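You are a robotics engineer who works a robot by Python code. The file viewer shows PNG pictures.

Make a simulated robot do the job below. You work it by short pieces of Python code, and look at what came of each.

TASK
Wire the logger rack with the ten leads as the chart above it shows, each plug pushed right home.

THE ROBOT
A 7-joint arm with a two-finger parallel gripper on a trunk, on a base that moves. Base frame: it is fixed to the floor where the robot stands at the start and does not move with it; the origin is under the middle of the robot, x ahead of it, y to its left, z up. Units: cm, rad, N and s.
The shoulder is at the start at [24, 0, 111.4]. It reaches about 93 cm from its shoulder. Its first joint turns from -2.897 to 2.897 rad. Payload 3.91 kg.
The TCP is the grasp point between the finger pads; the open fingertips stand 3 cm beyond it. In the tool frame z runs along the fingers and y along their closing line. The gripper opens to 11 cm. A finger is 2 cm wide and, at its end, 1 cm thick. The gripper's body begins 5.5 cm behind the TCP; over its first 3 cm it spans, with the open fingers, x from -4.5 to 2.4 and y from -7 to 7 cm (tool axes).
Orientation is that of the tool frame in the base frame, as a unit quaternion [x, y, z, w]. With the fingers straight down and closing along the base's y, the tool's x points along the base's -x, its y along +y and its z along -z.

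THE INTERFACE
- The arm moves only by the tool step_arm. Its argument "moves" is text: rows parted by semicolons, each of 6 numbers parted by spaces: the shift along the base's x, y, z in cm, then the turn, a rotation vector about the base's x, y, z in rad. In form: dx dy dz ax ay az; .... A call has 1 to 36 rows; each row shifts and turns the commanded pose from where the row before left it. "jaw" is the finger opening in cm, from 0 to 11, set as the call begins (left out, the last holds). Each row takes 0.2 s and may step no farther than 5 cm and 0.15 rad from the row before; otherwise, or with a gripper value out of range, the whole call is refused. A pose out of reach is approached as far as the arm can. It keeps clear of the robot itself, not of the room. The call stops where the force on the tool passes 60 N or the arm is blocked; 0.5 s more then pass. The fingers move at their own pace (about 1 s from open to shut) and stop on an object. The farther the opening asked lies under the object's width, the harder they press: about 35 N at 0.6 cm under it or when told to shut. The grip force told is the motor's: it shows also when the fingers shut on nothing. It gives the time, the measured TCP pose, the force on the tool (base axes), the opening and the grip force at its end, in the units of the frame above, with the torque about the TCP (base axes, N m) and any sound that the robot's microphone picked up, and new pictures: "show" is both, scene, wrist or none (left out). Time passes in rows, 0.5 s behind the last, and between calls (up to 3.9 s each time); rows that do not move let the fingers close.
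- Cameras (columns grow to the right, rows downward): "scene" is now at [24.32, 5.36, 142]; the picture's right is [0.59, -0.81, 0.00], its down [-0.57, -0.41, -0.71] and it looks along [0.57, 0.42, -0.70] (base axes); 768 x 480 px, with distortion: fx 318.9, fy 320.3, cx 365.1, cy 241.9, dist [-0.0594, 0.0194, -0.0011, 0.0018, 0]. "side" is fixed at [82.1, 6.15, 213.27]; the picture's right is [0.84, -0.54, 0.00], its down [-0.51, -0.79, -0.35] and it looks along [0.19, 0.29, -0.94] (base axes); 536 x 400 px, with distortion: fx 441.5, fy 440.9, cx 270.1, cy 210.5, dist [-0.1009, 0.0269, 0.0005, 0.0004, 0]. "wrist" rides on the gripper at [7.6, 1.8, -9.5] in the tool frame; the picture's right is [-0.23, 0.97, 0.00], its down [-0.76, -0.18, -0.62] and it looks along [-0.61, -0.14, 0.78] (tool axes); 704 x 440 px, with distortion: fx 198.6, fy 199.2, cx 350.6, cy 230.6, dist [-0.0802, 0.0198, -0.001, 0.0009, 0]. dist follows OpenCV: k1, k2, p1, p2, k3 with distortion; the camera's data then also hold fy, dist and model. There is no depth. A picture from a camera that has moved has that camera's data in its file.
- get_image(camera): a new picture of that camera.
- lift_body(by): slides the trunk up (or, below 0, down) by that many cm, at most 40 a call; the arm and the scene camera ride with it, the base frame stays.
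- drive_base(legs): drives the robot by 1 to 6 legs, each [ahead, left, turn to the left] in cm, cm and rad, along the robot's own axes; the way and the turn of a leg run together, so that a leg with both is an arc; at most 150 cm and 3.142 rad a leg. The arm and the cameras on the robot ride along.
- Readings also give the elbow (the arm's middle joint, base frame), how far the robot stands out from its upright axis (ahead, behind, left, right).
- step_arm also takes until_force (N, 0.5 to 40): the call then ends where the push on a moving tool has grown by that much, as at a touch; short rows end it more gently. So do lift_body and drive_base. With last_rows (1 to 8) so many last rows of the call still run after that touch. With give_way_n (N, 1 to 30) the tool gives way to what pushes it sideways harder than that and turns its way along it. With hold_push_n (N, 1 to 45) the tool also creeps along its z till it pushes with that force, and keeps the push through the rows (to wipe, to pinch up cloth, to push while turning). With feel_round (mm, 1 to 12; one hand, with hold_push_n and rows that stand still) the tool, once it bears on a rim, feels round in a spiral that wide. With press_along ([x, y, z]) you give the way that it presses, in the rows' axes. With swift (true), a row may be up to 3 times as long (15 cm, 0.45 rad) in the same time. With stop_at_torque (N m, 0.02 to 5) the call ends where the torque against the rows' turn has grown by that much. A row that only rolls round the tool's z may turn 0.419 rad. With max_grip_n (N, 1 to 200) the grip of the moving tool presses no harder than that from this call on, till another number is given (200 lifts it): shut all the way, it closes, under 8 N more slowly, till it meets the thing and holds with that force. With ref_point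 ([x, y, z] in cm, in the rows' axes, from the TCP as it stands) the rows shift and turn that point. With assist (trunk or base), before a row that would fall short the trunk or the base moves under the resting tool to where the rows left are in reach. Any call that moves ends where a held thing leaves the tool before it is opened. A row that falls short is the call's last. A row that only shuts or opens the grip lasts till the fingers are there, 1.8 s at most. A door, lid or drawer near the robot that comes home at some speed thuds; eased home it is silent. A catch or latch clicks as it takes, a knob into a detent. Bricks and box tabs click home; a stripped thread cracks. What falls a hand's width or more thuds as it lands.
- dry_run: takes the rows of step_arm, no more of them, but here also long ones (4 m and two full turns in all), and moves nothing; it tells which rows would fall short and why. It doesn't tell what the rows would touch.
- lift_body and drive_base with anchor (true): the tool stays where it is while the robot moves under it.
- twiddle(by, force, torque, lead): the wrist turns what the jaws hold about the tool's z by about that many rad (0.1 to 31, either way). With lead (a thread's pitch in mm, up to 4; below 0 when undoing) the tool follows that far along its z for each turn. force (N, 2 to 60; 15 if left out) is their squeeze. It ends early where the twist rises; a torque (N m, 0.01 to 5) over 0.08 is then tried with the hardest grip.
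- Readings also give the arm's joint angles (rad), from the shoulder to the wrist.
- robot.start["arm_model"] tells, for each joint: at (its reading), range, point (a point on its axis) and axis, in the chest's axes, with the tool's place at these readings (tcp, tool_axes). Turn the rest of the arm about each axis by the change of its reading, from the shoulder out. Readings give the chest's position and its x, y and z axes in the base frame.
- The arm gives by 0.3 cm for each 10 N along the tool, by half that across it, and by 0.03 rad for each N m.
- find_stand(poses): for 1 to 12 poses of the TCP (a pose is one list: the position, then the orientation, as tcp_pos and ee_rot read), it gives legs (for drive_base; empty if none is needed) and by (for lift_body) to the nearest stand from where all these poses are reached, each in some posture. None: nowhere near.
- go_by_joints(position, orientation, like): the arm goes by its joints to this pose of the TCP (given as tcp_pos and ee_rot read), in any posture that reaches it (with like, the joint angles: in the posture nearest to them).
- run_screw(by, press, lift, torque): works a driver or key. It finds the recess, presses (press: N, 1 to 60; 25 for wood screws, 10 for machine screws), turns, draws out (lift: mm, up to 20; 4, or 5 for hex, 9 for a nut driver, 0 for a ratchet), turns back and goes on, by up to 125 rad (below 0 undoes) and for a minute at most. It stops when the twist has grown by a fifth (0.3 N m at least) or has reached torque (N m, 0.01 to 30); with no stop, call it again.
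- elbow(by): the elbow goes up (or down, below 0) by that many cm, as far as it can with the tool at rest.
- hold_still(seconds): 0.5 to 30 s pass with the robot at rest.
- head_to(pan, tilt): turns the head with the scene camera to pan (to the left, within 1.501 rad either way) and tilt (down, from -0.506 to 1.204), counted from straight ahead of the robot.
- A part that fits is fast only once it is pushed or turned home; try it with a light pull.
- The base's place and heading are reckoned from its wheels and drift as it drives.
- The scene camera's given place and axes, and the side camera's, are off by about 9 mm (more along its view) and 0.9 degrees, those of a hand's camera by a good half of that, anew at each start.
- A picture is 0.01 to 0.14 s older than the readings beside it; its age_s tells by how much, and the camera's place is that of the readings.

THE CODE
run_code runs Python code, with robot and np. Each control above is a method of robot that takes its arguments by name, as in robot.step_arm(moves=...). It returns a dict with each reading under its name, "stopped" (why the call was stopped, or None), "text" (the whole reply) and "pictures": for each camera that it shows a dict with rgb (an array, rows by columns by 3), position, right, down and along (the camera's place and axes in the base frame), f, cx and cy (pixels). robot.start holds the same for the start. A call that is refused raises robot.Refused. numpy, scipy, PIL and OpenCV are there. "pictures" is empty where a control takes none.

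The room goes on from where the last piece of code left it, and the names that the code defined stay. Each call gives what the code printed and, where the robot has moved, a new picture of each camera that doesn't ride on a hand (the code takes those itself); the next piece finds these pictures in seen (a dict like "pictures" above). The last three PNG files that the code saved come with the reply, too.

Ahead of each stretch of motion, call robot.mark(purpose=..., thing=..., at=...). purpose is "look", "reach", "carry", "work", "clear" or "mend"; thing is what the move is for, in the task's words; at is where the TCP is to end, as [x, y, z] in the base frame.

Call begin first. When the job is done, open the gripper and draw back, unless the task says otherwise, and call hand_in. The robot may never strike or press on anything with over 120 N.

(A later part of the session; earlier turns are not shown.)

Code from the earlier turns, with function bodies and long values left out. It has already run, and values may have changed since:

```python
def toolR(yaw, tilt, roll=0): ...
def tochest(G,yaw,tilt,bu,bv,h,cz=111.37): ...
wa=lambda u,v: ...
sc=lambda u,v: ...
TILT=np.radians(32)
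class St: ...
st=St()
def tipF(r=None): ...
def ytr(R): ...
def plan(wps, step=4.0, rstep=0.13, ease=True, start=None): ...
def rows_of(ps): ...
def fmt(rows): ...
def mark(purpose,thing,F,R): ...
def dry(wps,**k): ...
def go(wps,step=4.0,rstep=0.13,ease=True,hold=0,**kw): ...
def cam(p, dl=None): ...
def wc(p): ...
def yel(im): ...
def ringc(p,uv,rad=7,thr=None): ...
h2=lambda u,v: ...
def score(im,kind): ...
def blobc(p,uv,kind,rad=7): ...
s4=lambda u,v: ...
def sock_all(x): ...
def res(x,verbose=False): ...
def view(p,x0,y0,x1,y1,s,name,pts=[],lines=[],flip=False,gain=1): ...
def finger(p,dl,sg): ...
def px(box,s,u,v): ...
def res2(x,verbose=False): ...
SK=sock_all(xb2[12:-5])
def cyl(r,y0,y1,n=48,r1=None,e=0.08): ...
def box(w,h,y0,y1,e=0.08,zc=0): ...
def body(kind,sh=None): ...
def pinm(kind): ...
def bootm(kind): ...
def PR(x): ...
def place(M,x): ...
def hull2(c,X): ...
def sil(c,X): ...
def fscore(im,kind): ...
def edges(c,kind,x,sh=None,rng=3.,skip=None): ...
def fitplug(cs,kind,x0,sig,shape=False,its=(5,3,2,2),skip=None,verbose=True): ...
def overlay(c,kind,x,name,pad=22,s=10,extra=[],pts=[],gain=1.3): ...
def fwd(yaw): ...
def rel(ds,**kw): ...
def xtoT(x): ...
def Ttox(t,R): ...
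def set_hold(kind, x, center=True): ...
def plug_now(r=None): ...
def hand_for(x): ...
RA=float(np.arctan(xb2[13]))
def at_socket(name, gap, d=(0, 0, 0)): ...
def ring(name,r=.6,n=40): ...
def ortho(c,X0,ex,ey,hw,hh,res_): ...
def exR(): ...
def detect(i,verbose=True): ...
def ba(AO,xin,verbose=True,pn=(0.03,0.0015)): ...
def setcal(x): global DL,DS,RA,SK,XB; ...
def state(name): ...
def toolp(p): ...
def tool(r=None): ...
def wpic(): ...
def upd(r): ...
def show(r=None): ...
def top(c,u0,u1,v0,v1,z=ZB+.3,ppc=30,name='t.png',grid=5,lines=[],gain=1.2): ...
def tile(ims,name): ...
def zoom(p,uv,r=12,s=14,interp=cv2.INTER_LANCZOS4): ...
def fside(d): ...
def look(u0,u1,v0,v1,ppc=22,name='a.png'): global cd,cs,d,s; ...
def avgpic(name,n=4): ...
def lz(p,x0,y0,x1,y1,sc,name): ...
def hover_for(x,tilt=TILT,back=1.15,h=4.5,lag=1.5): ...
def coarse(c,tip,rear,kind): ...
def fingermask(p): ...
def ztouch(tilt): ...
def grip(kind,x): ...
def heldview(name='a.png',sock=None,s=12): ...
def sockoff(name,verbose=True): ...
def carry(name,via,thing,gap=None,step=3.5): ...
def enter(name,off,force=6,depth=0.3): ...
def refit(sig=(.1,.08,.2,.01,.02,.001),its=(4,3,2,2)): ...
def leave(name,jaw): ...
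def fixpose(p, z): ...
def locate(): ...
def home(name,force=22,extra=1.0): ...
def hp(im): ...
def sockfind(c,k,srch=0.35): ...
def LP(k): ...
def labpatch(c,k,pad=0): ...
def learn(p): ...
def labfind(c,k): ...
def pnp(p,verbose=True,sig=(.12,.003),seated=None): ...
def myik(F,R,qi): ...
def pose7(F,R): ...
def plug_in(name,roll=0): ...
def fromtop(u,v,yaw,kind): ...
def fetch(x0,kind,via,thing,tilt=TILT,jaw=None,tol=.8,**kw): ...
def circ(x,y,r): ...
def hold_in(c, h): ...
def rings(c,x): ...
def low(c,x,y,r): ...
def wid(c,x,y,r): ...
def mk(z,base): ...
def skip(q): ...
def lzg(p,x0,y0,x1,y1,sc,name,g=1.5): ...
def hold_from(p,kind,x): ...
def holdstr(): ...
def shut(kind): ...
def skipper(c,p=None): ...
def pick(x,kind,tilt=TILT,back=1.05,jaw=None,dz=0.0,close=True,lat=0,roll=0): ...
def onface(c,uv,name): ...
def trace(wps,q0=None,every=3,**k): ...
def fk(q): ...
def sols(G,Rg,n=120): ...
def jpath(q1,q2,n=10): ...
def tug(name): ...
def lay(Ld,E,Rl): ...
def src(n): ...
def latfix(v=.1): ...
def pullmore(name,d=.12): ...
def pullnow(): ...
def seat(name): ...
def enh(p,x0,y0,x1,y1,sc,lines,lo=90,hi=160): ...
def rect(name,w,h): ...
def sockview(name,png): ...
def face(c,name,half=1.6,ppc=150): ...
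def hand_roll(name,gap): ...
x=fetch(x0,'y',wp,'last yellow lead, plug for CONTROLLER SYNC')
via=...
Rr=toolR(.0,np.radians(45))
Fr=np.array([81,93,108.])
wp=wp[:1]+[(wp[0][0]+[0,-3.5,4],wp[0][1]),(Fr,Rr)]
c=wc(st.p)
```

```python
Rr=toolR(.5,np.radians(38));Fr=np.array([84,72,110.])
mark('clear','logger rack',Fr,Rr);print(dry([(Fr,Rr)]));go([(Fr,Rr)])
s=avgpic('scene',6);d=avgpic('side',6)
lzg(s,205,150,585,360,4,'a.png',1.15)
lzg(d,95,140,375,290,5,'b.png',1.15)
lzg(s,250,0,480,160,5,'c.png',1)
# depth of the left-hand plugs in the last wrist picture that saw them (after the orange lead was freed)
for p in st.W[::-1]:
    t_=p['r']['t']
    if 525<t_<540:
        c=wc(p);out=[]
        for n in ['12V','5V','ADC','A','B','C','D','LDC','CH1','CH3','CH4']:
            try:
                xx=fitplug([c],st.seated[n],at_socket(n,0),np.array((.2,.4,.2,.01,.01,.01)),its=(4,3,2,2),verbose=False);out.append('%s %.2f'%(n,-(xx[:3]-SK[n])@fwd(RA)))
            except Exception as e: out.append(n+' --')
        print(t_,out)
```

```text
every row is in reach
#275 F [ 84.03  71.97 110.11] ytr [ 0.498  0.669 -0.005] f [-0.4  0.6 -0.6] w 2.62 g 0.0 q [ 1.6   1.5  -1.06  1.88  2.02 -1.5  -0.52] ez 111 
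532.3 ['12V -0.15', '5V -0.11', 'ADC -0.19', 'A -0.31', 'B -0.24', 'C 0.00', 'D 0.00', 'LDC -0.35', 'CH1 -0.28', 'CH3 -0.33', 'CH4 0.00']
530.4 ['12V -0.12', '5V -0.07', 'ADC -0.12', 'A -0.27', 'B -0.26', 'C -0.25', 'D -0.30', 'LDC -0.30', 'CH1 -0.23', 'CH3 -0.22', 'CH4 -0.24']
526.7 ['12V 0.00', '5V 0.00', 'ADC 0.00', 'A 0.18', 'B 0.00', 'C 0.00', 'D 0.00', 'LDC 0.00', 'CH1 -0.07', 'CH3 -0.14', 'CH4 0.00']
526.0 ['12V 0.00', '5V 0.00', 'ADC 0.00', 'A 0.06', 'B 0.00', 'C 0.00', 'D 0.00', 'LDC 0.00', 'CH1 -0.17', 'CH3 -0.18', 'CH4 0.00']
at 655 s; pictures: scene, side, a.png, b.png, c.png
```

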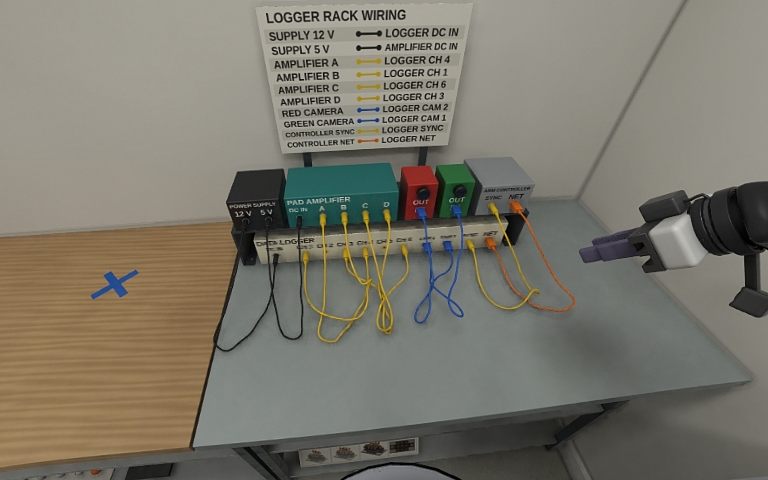

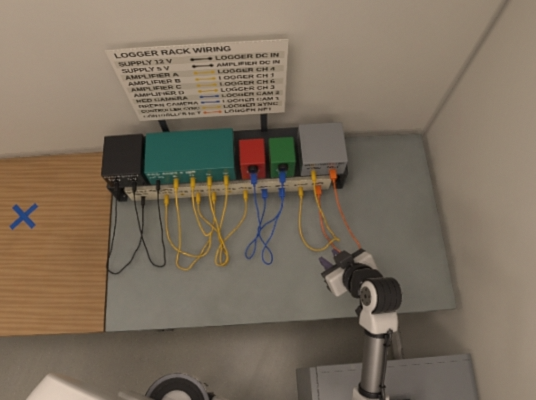

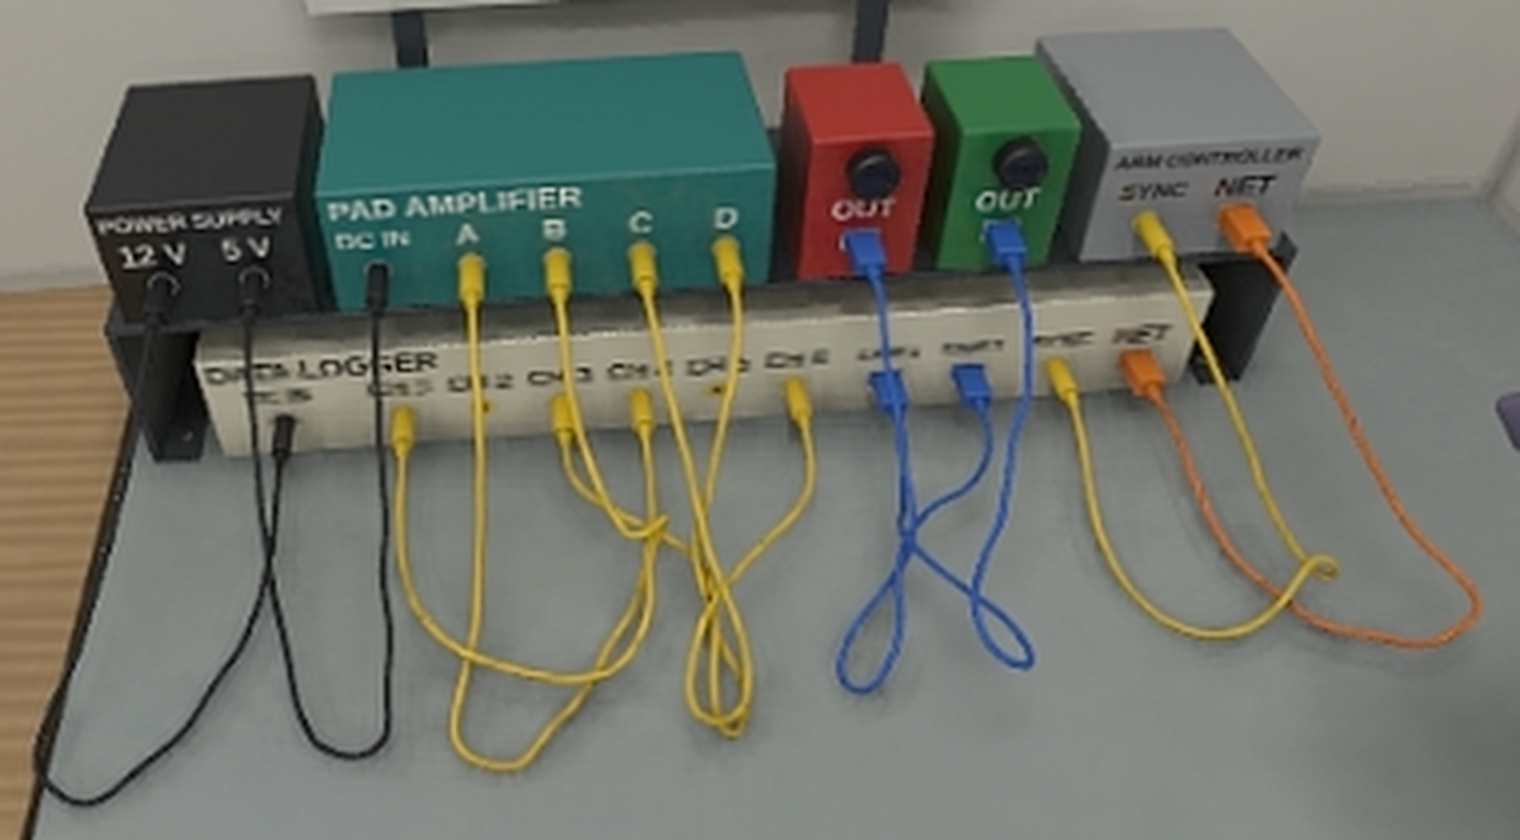

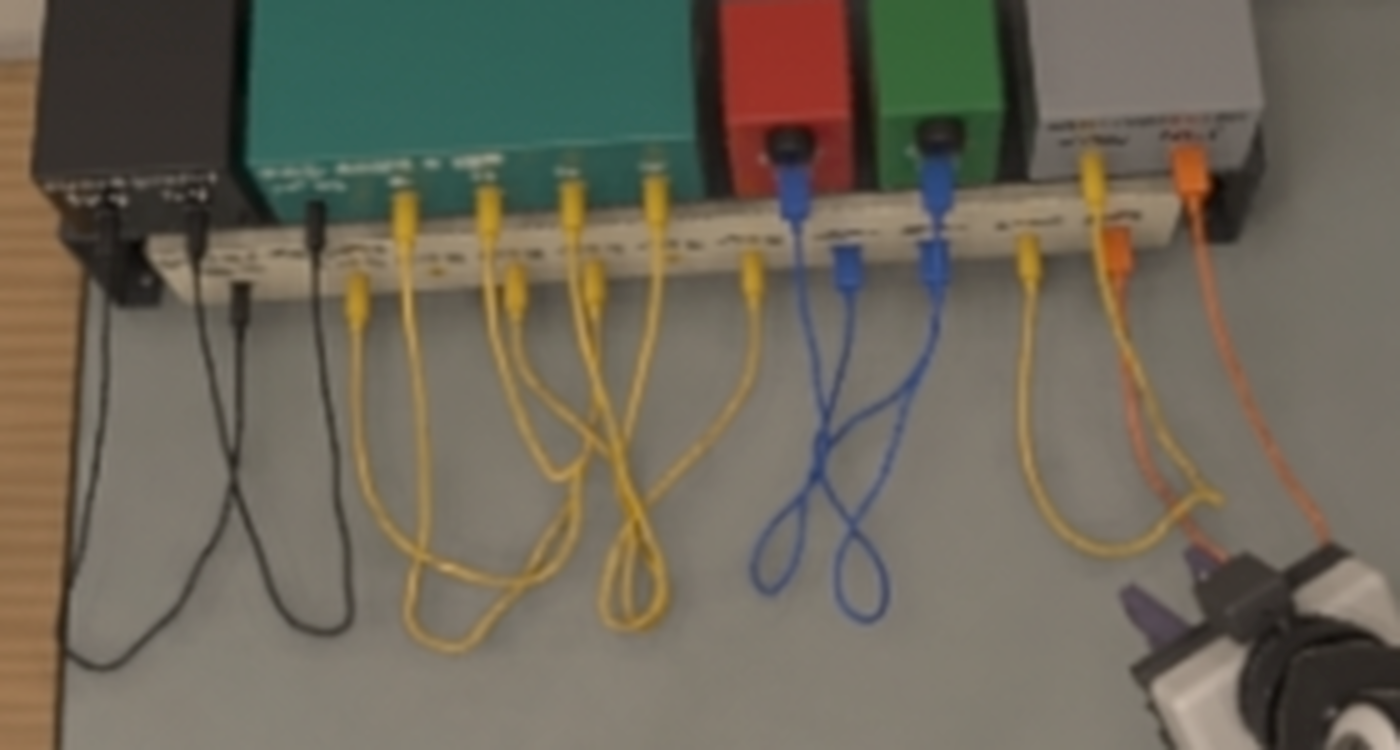

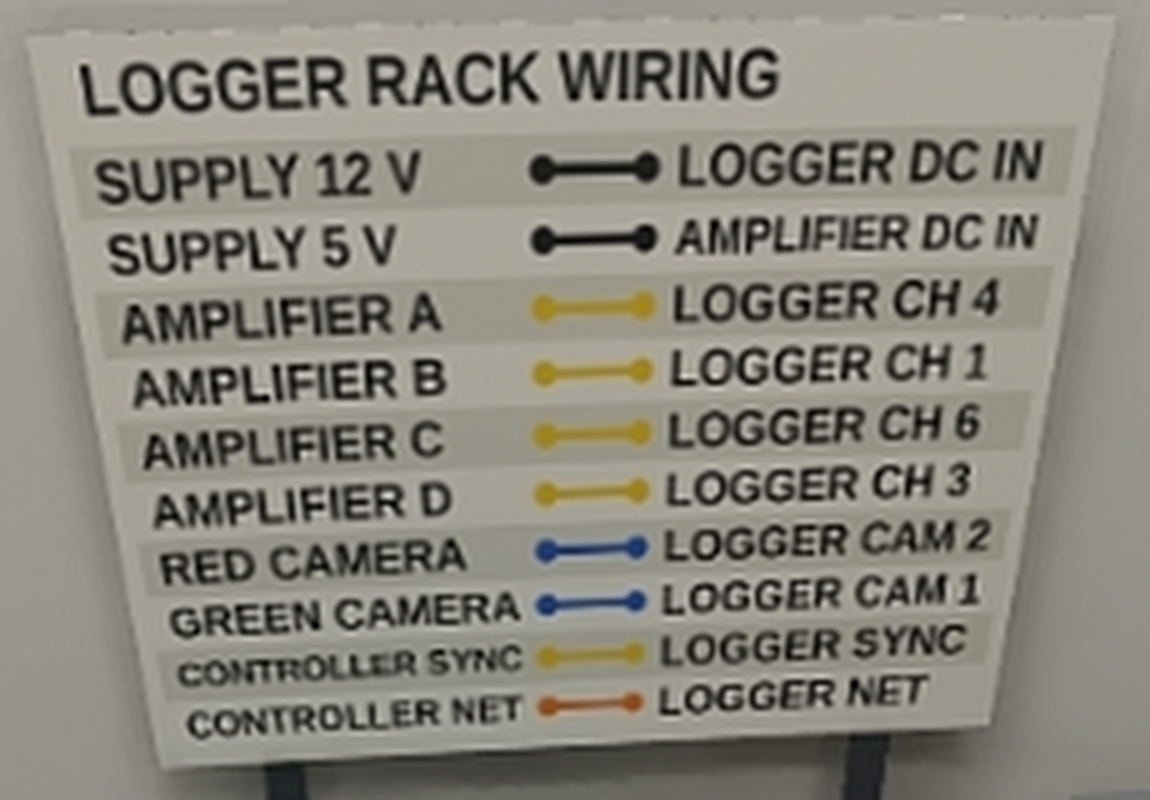

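Request:
hand_in()

```text
Handed in.
```

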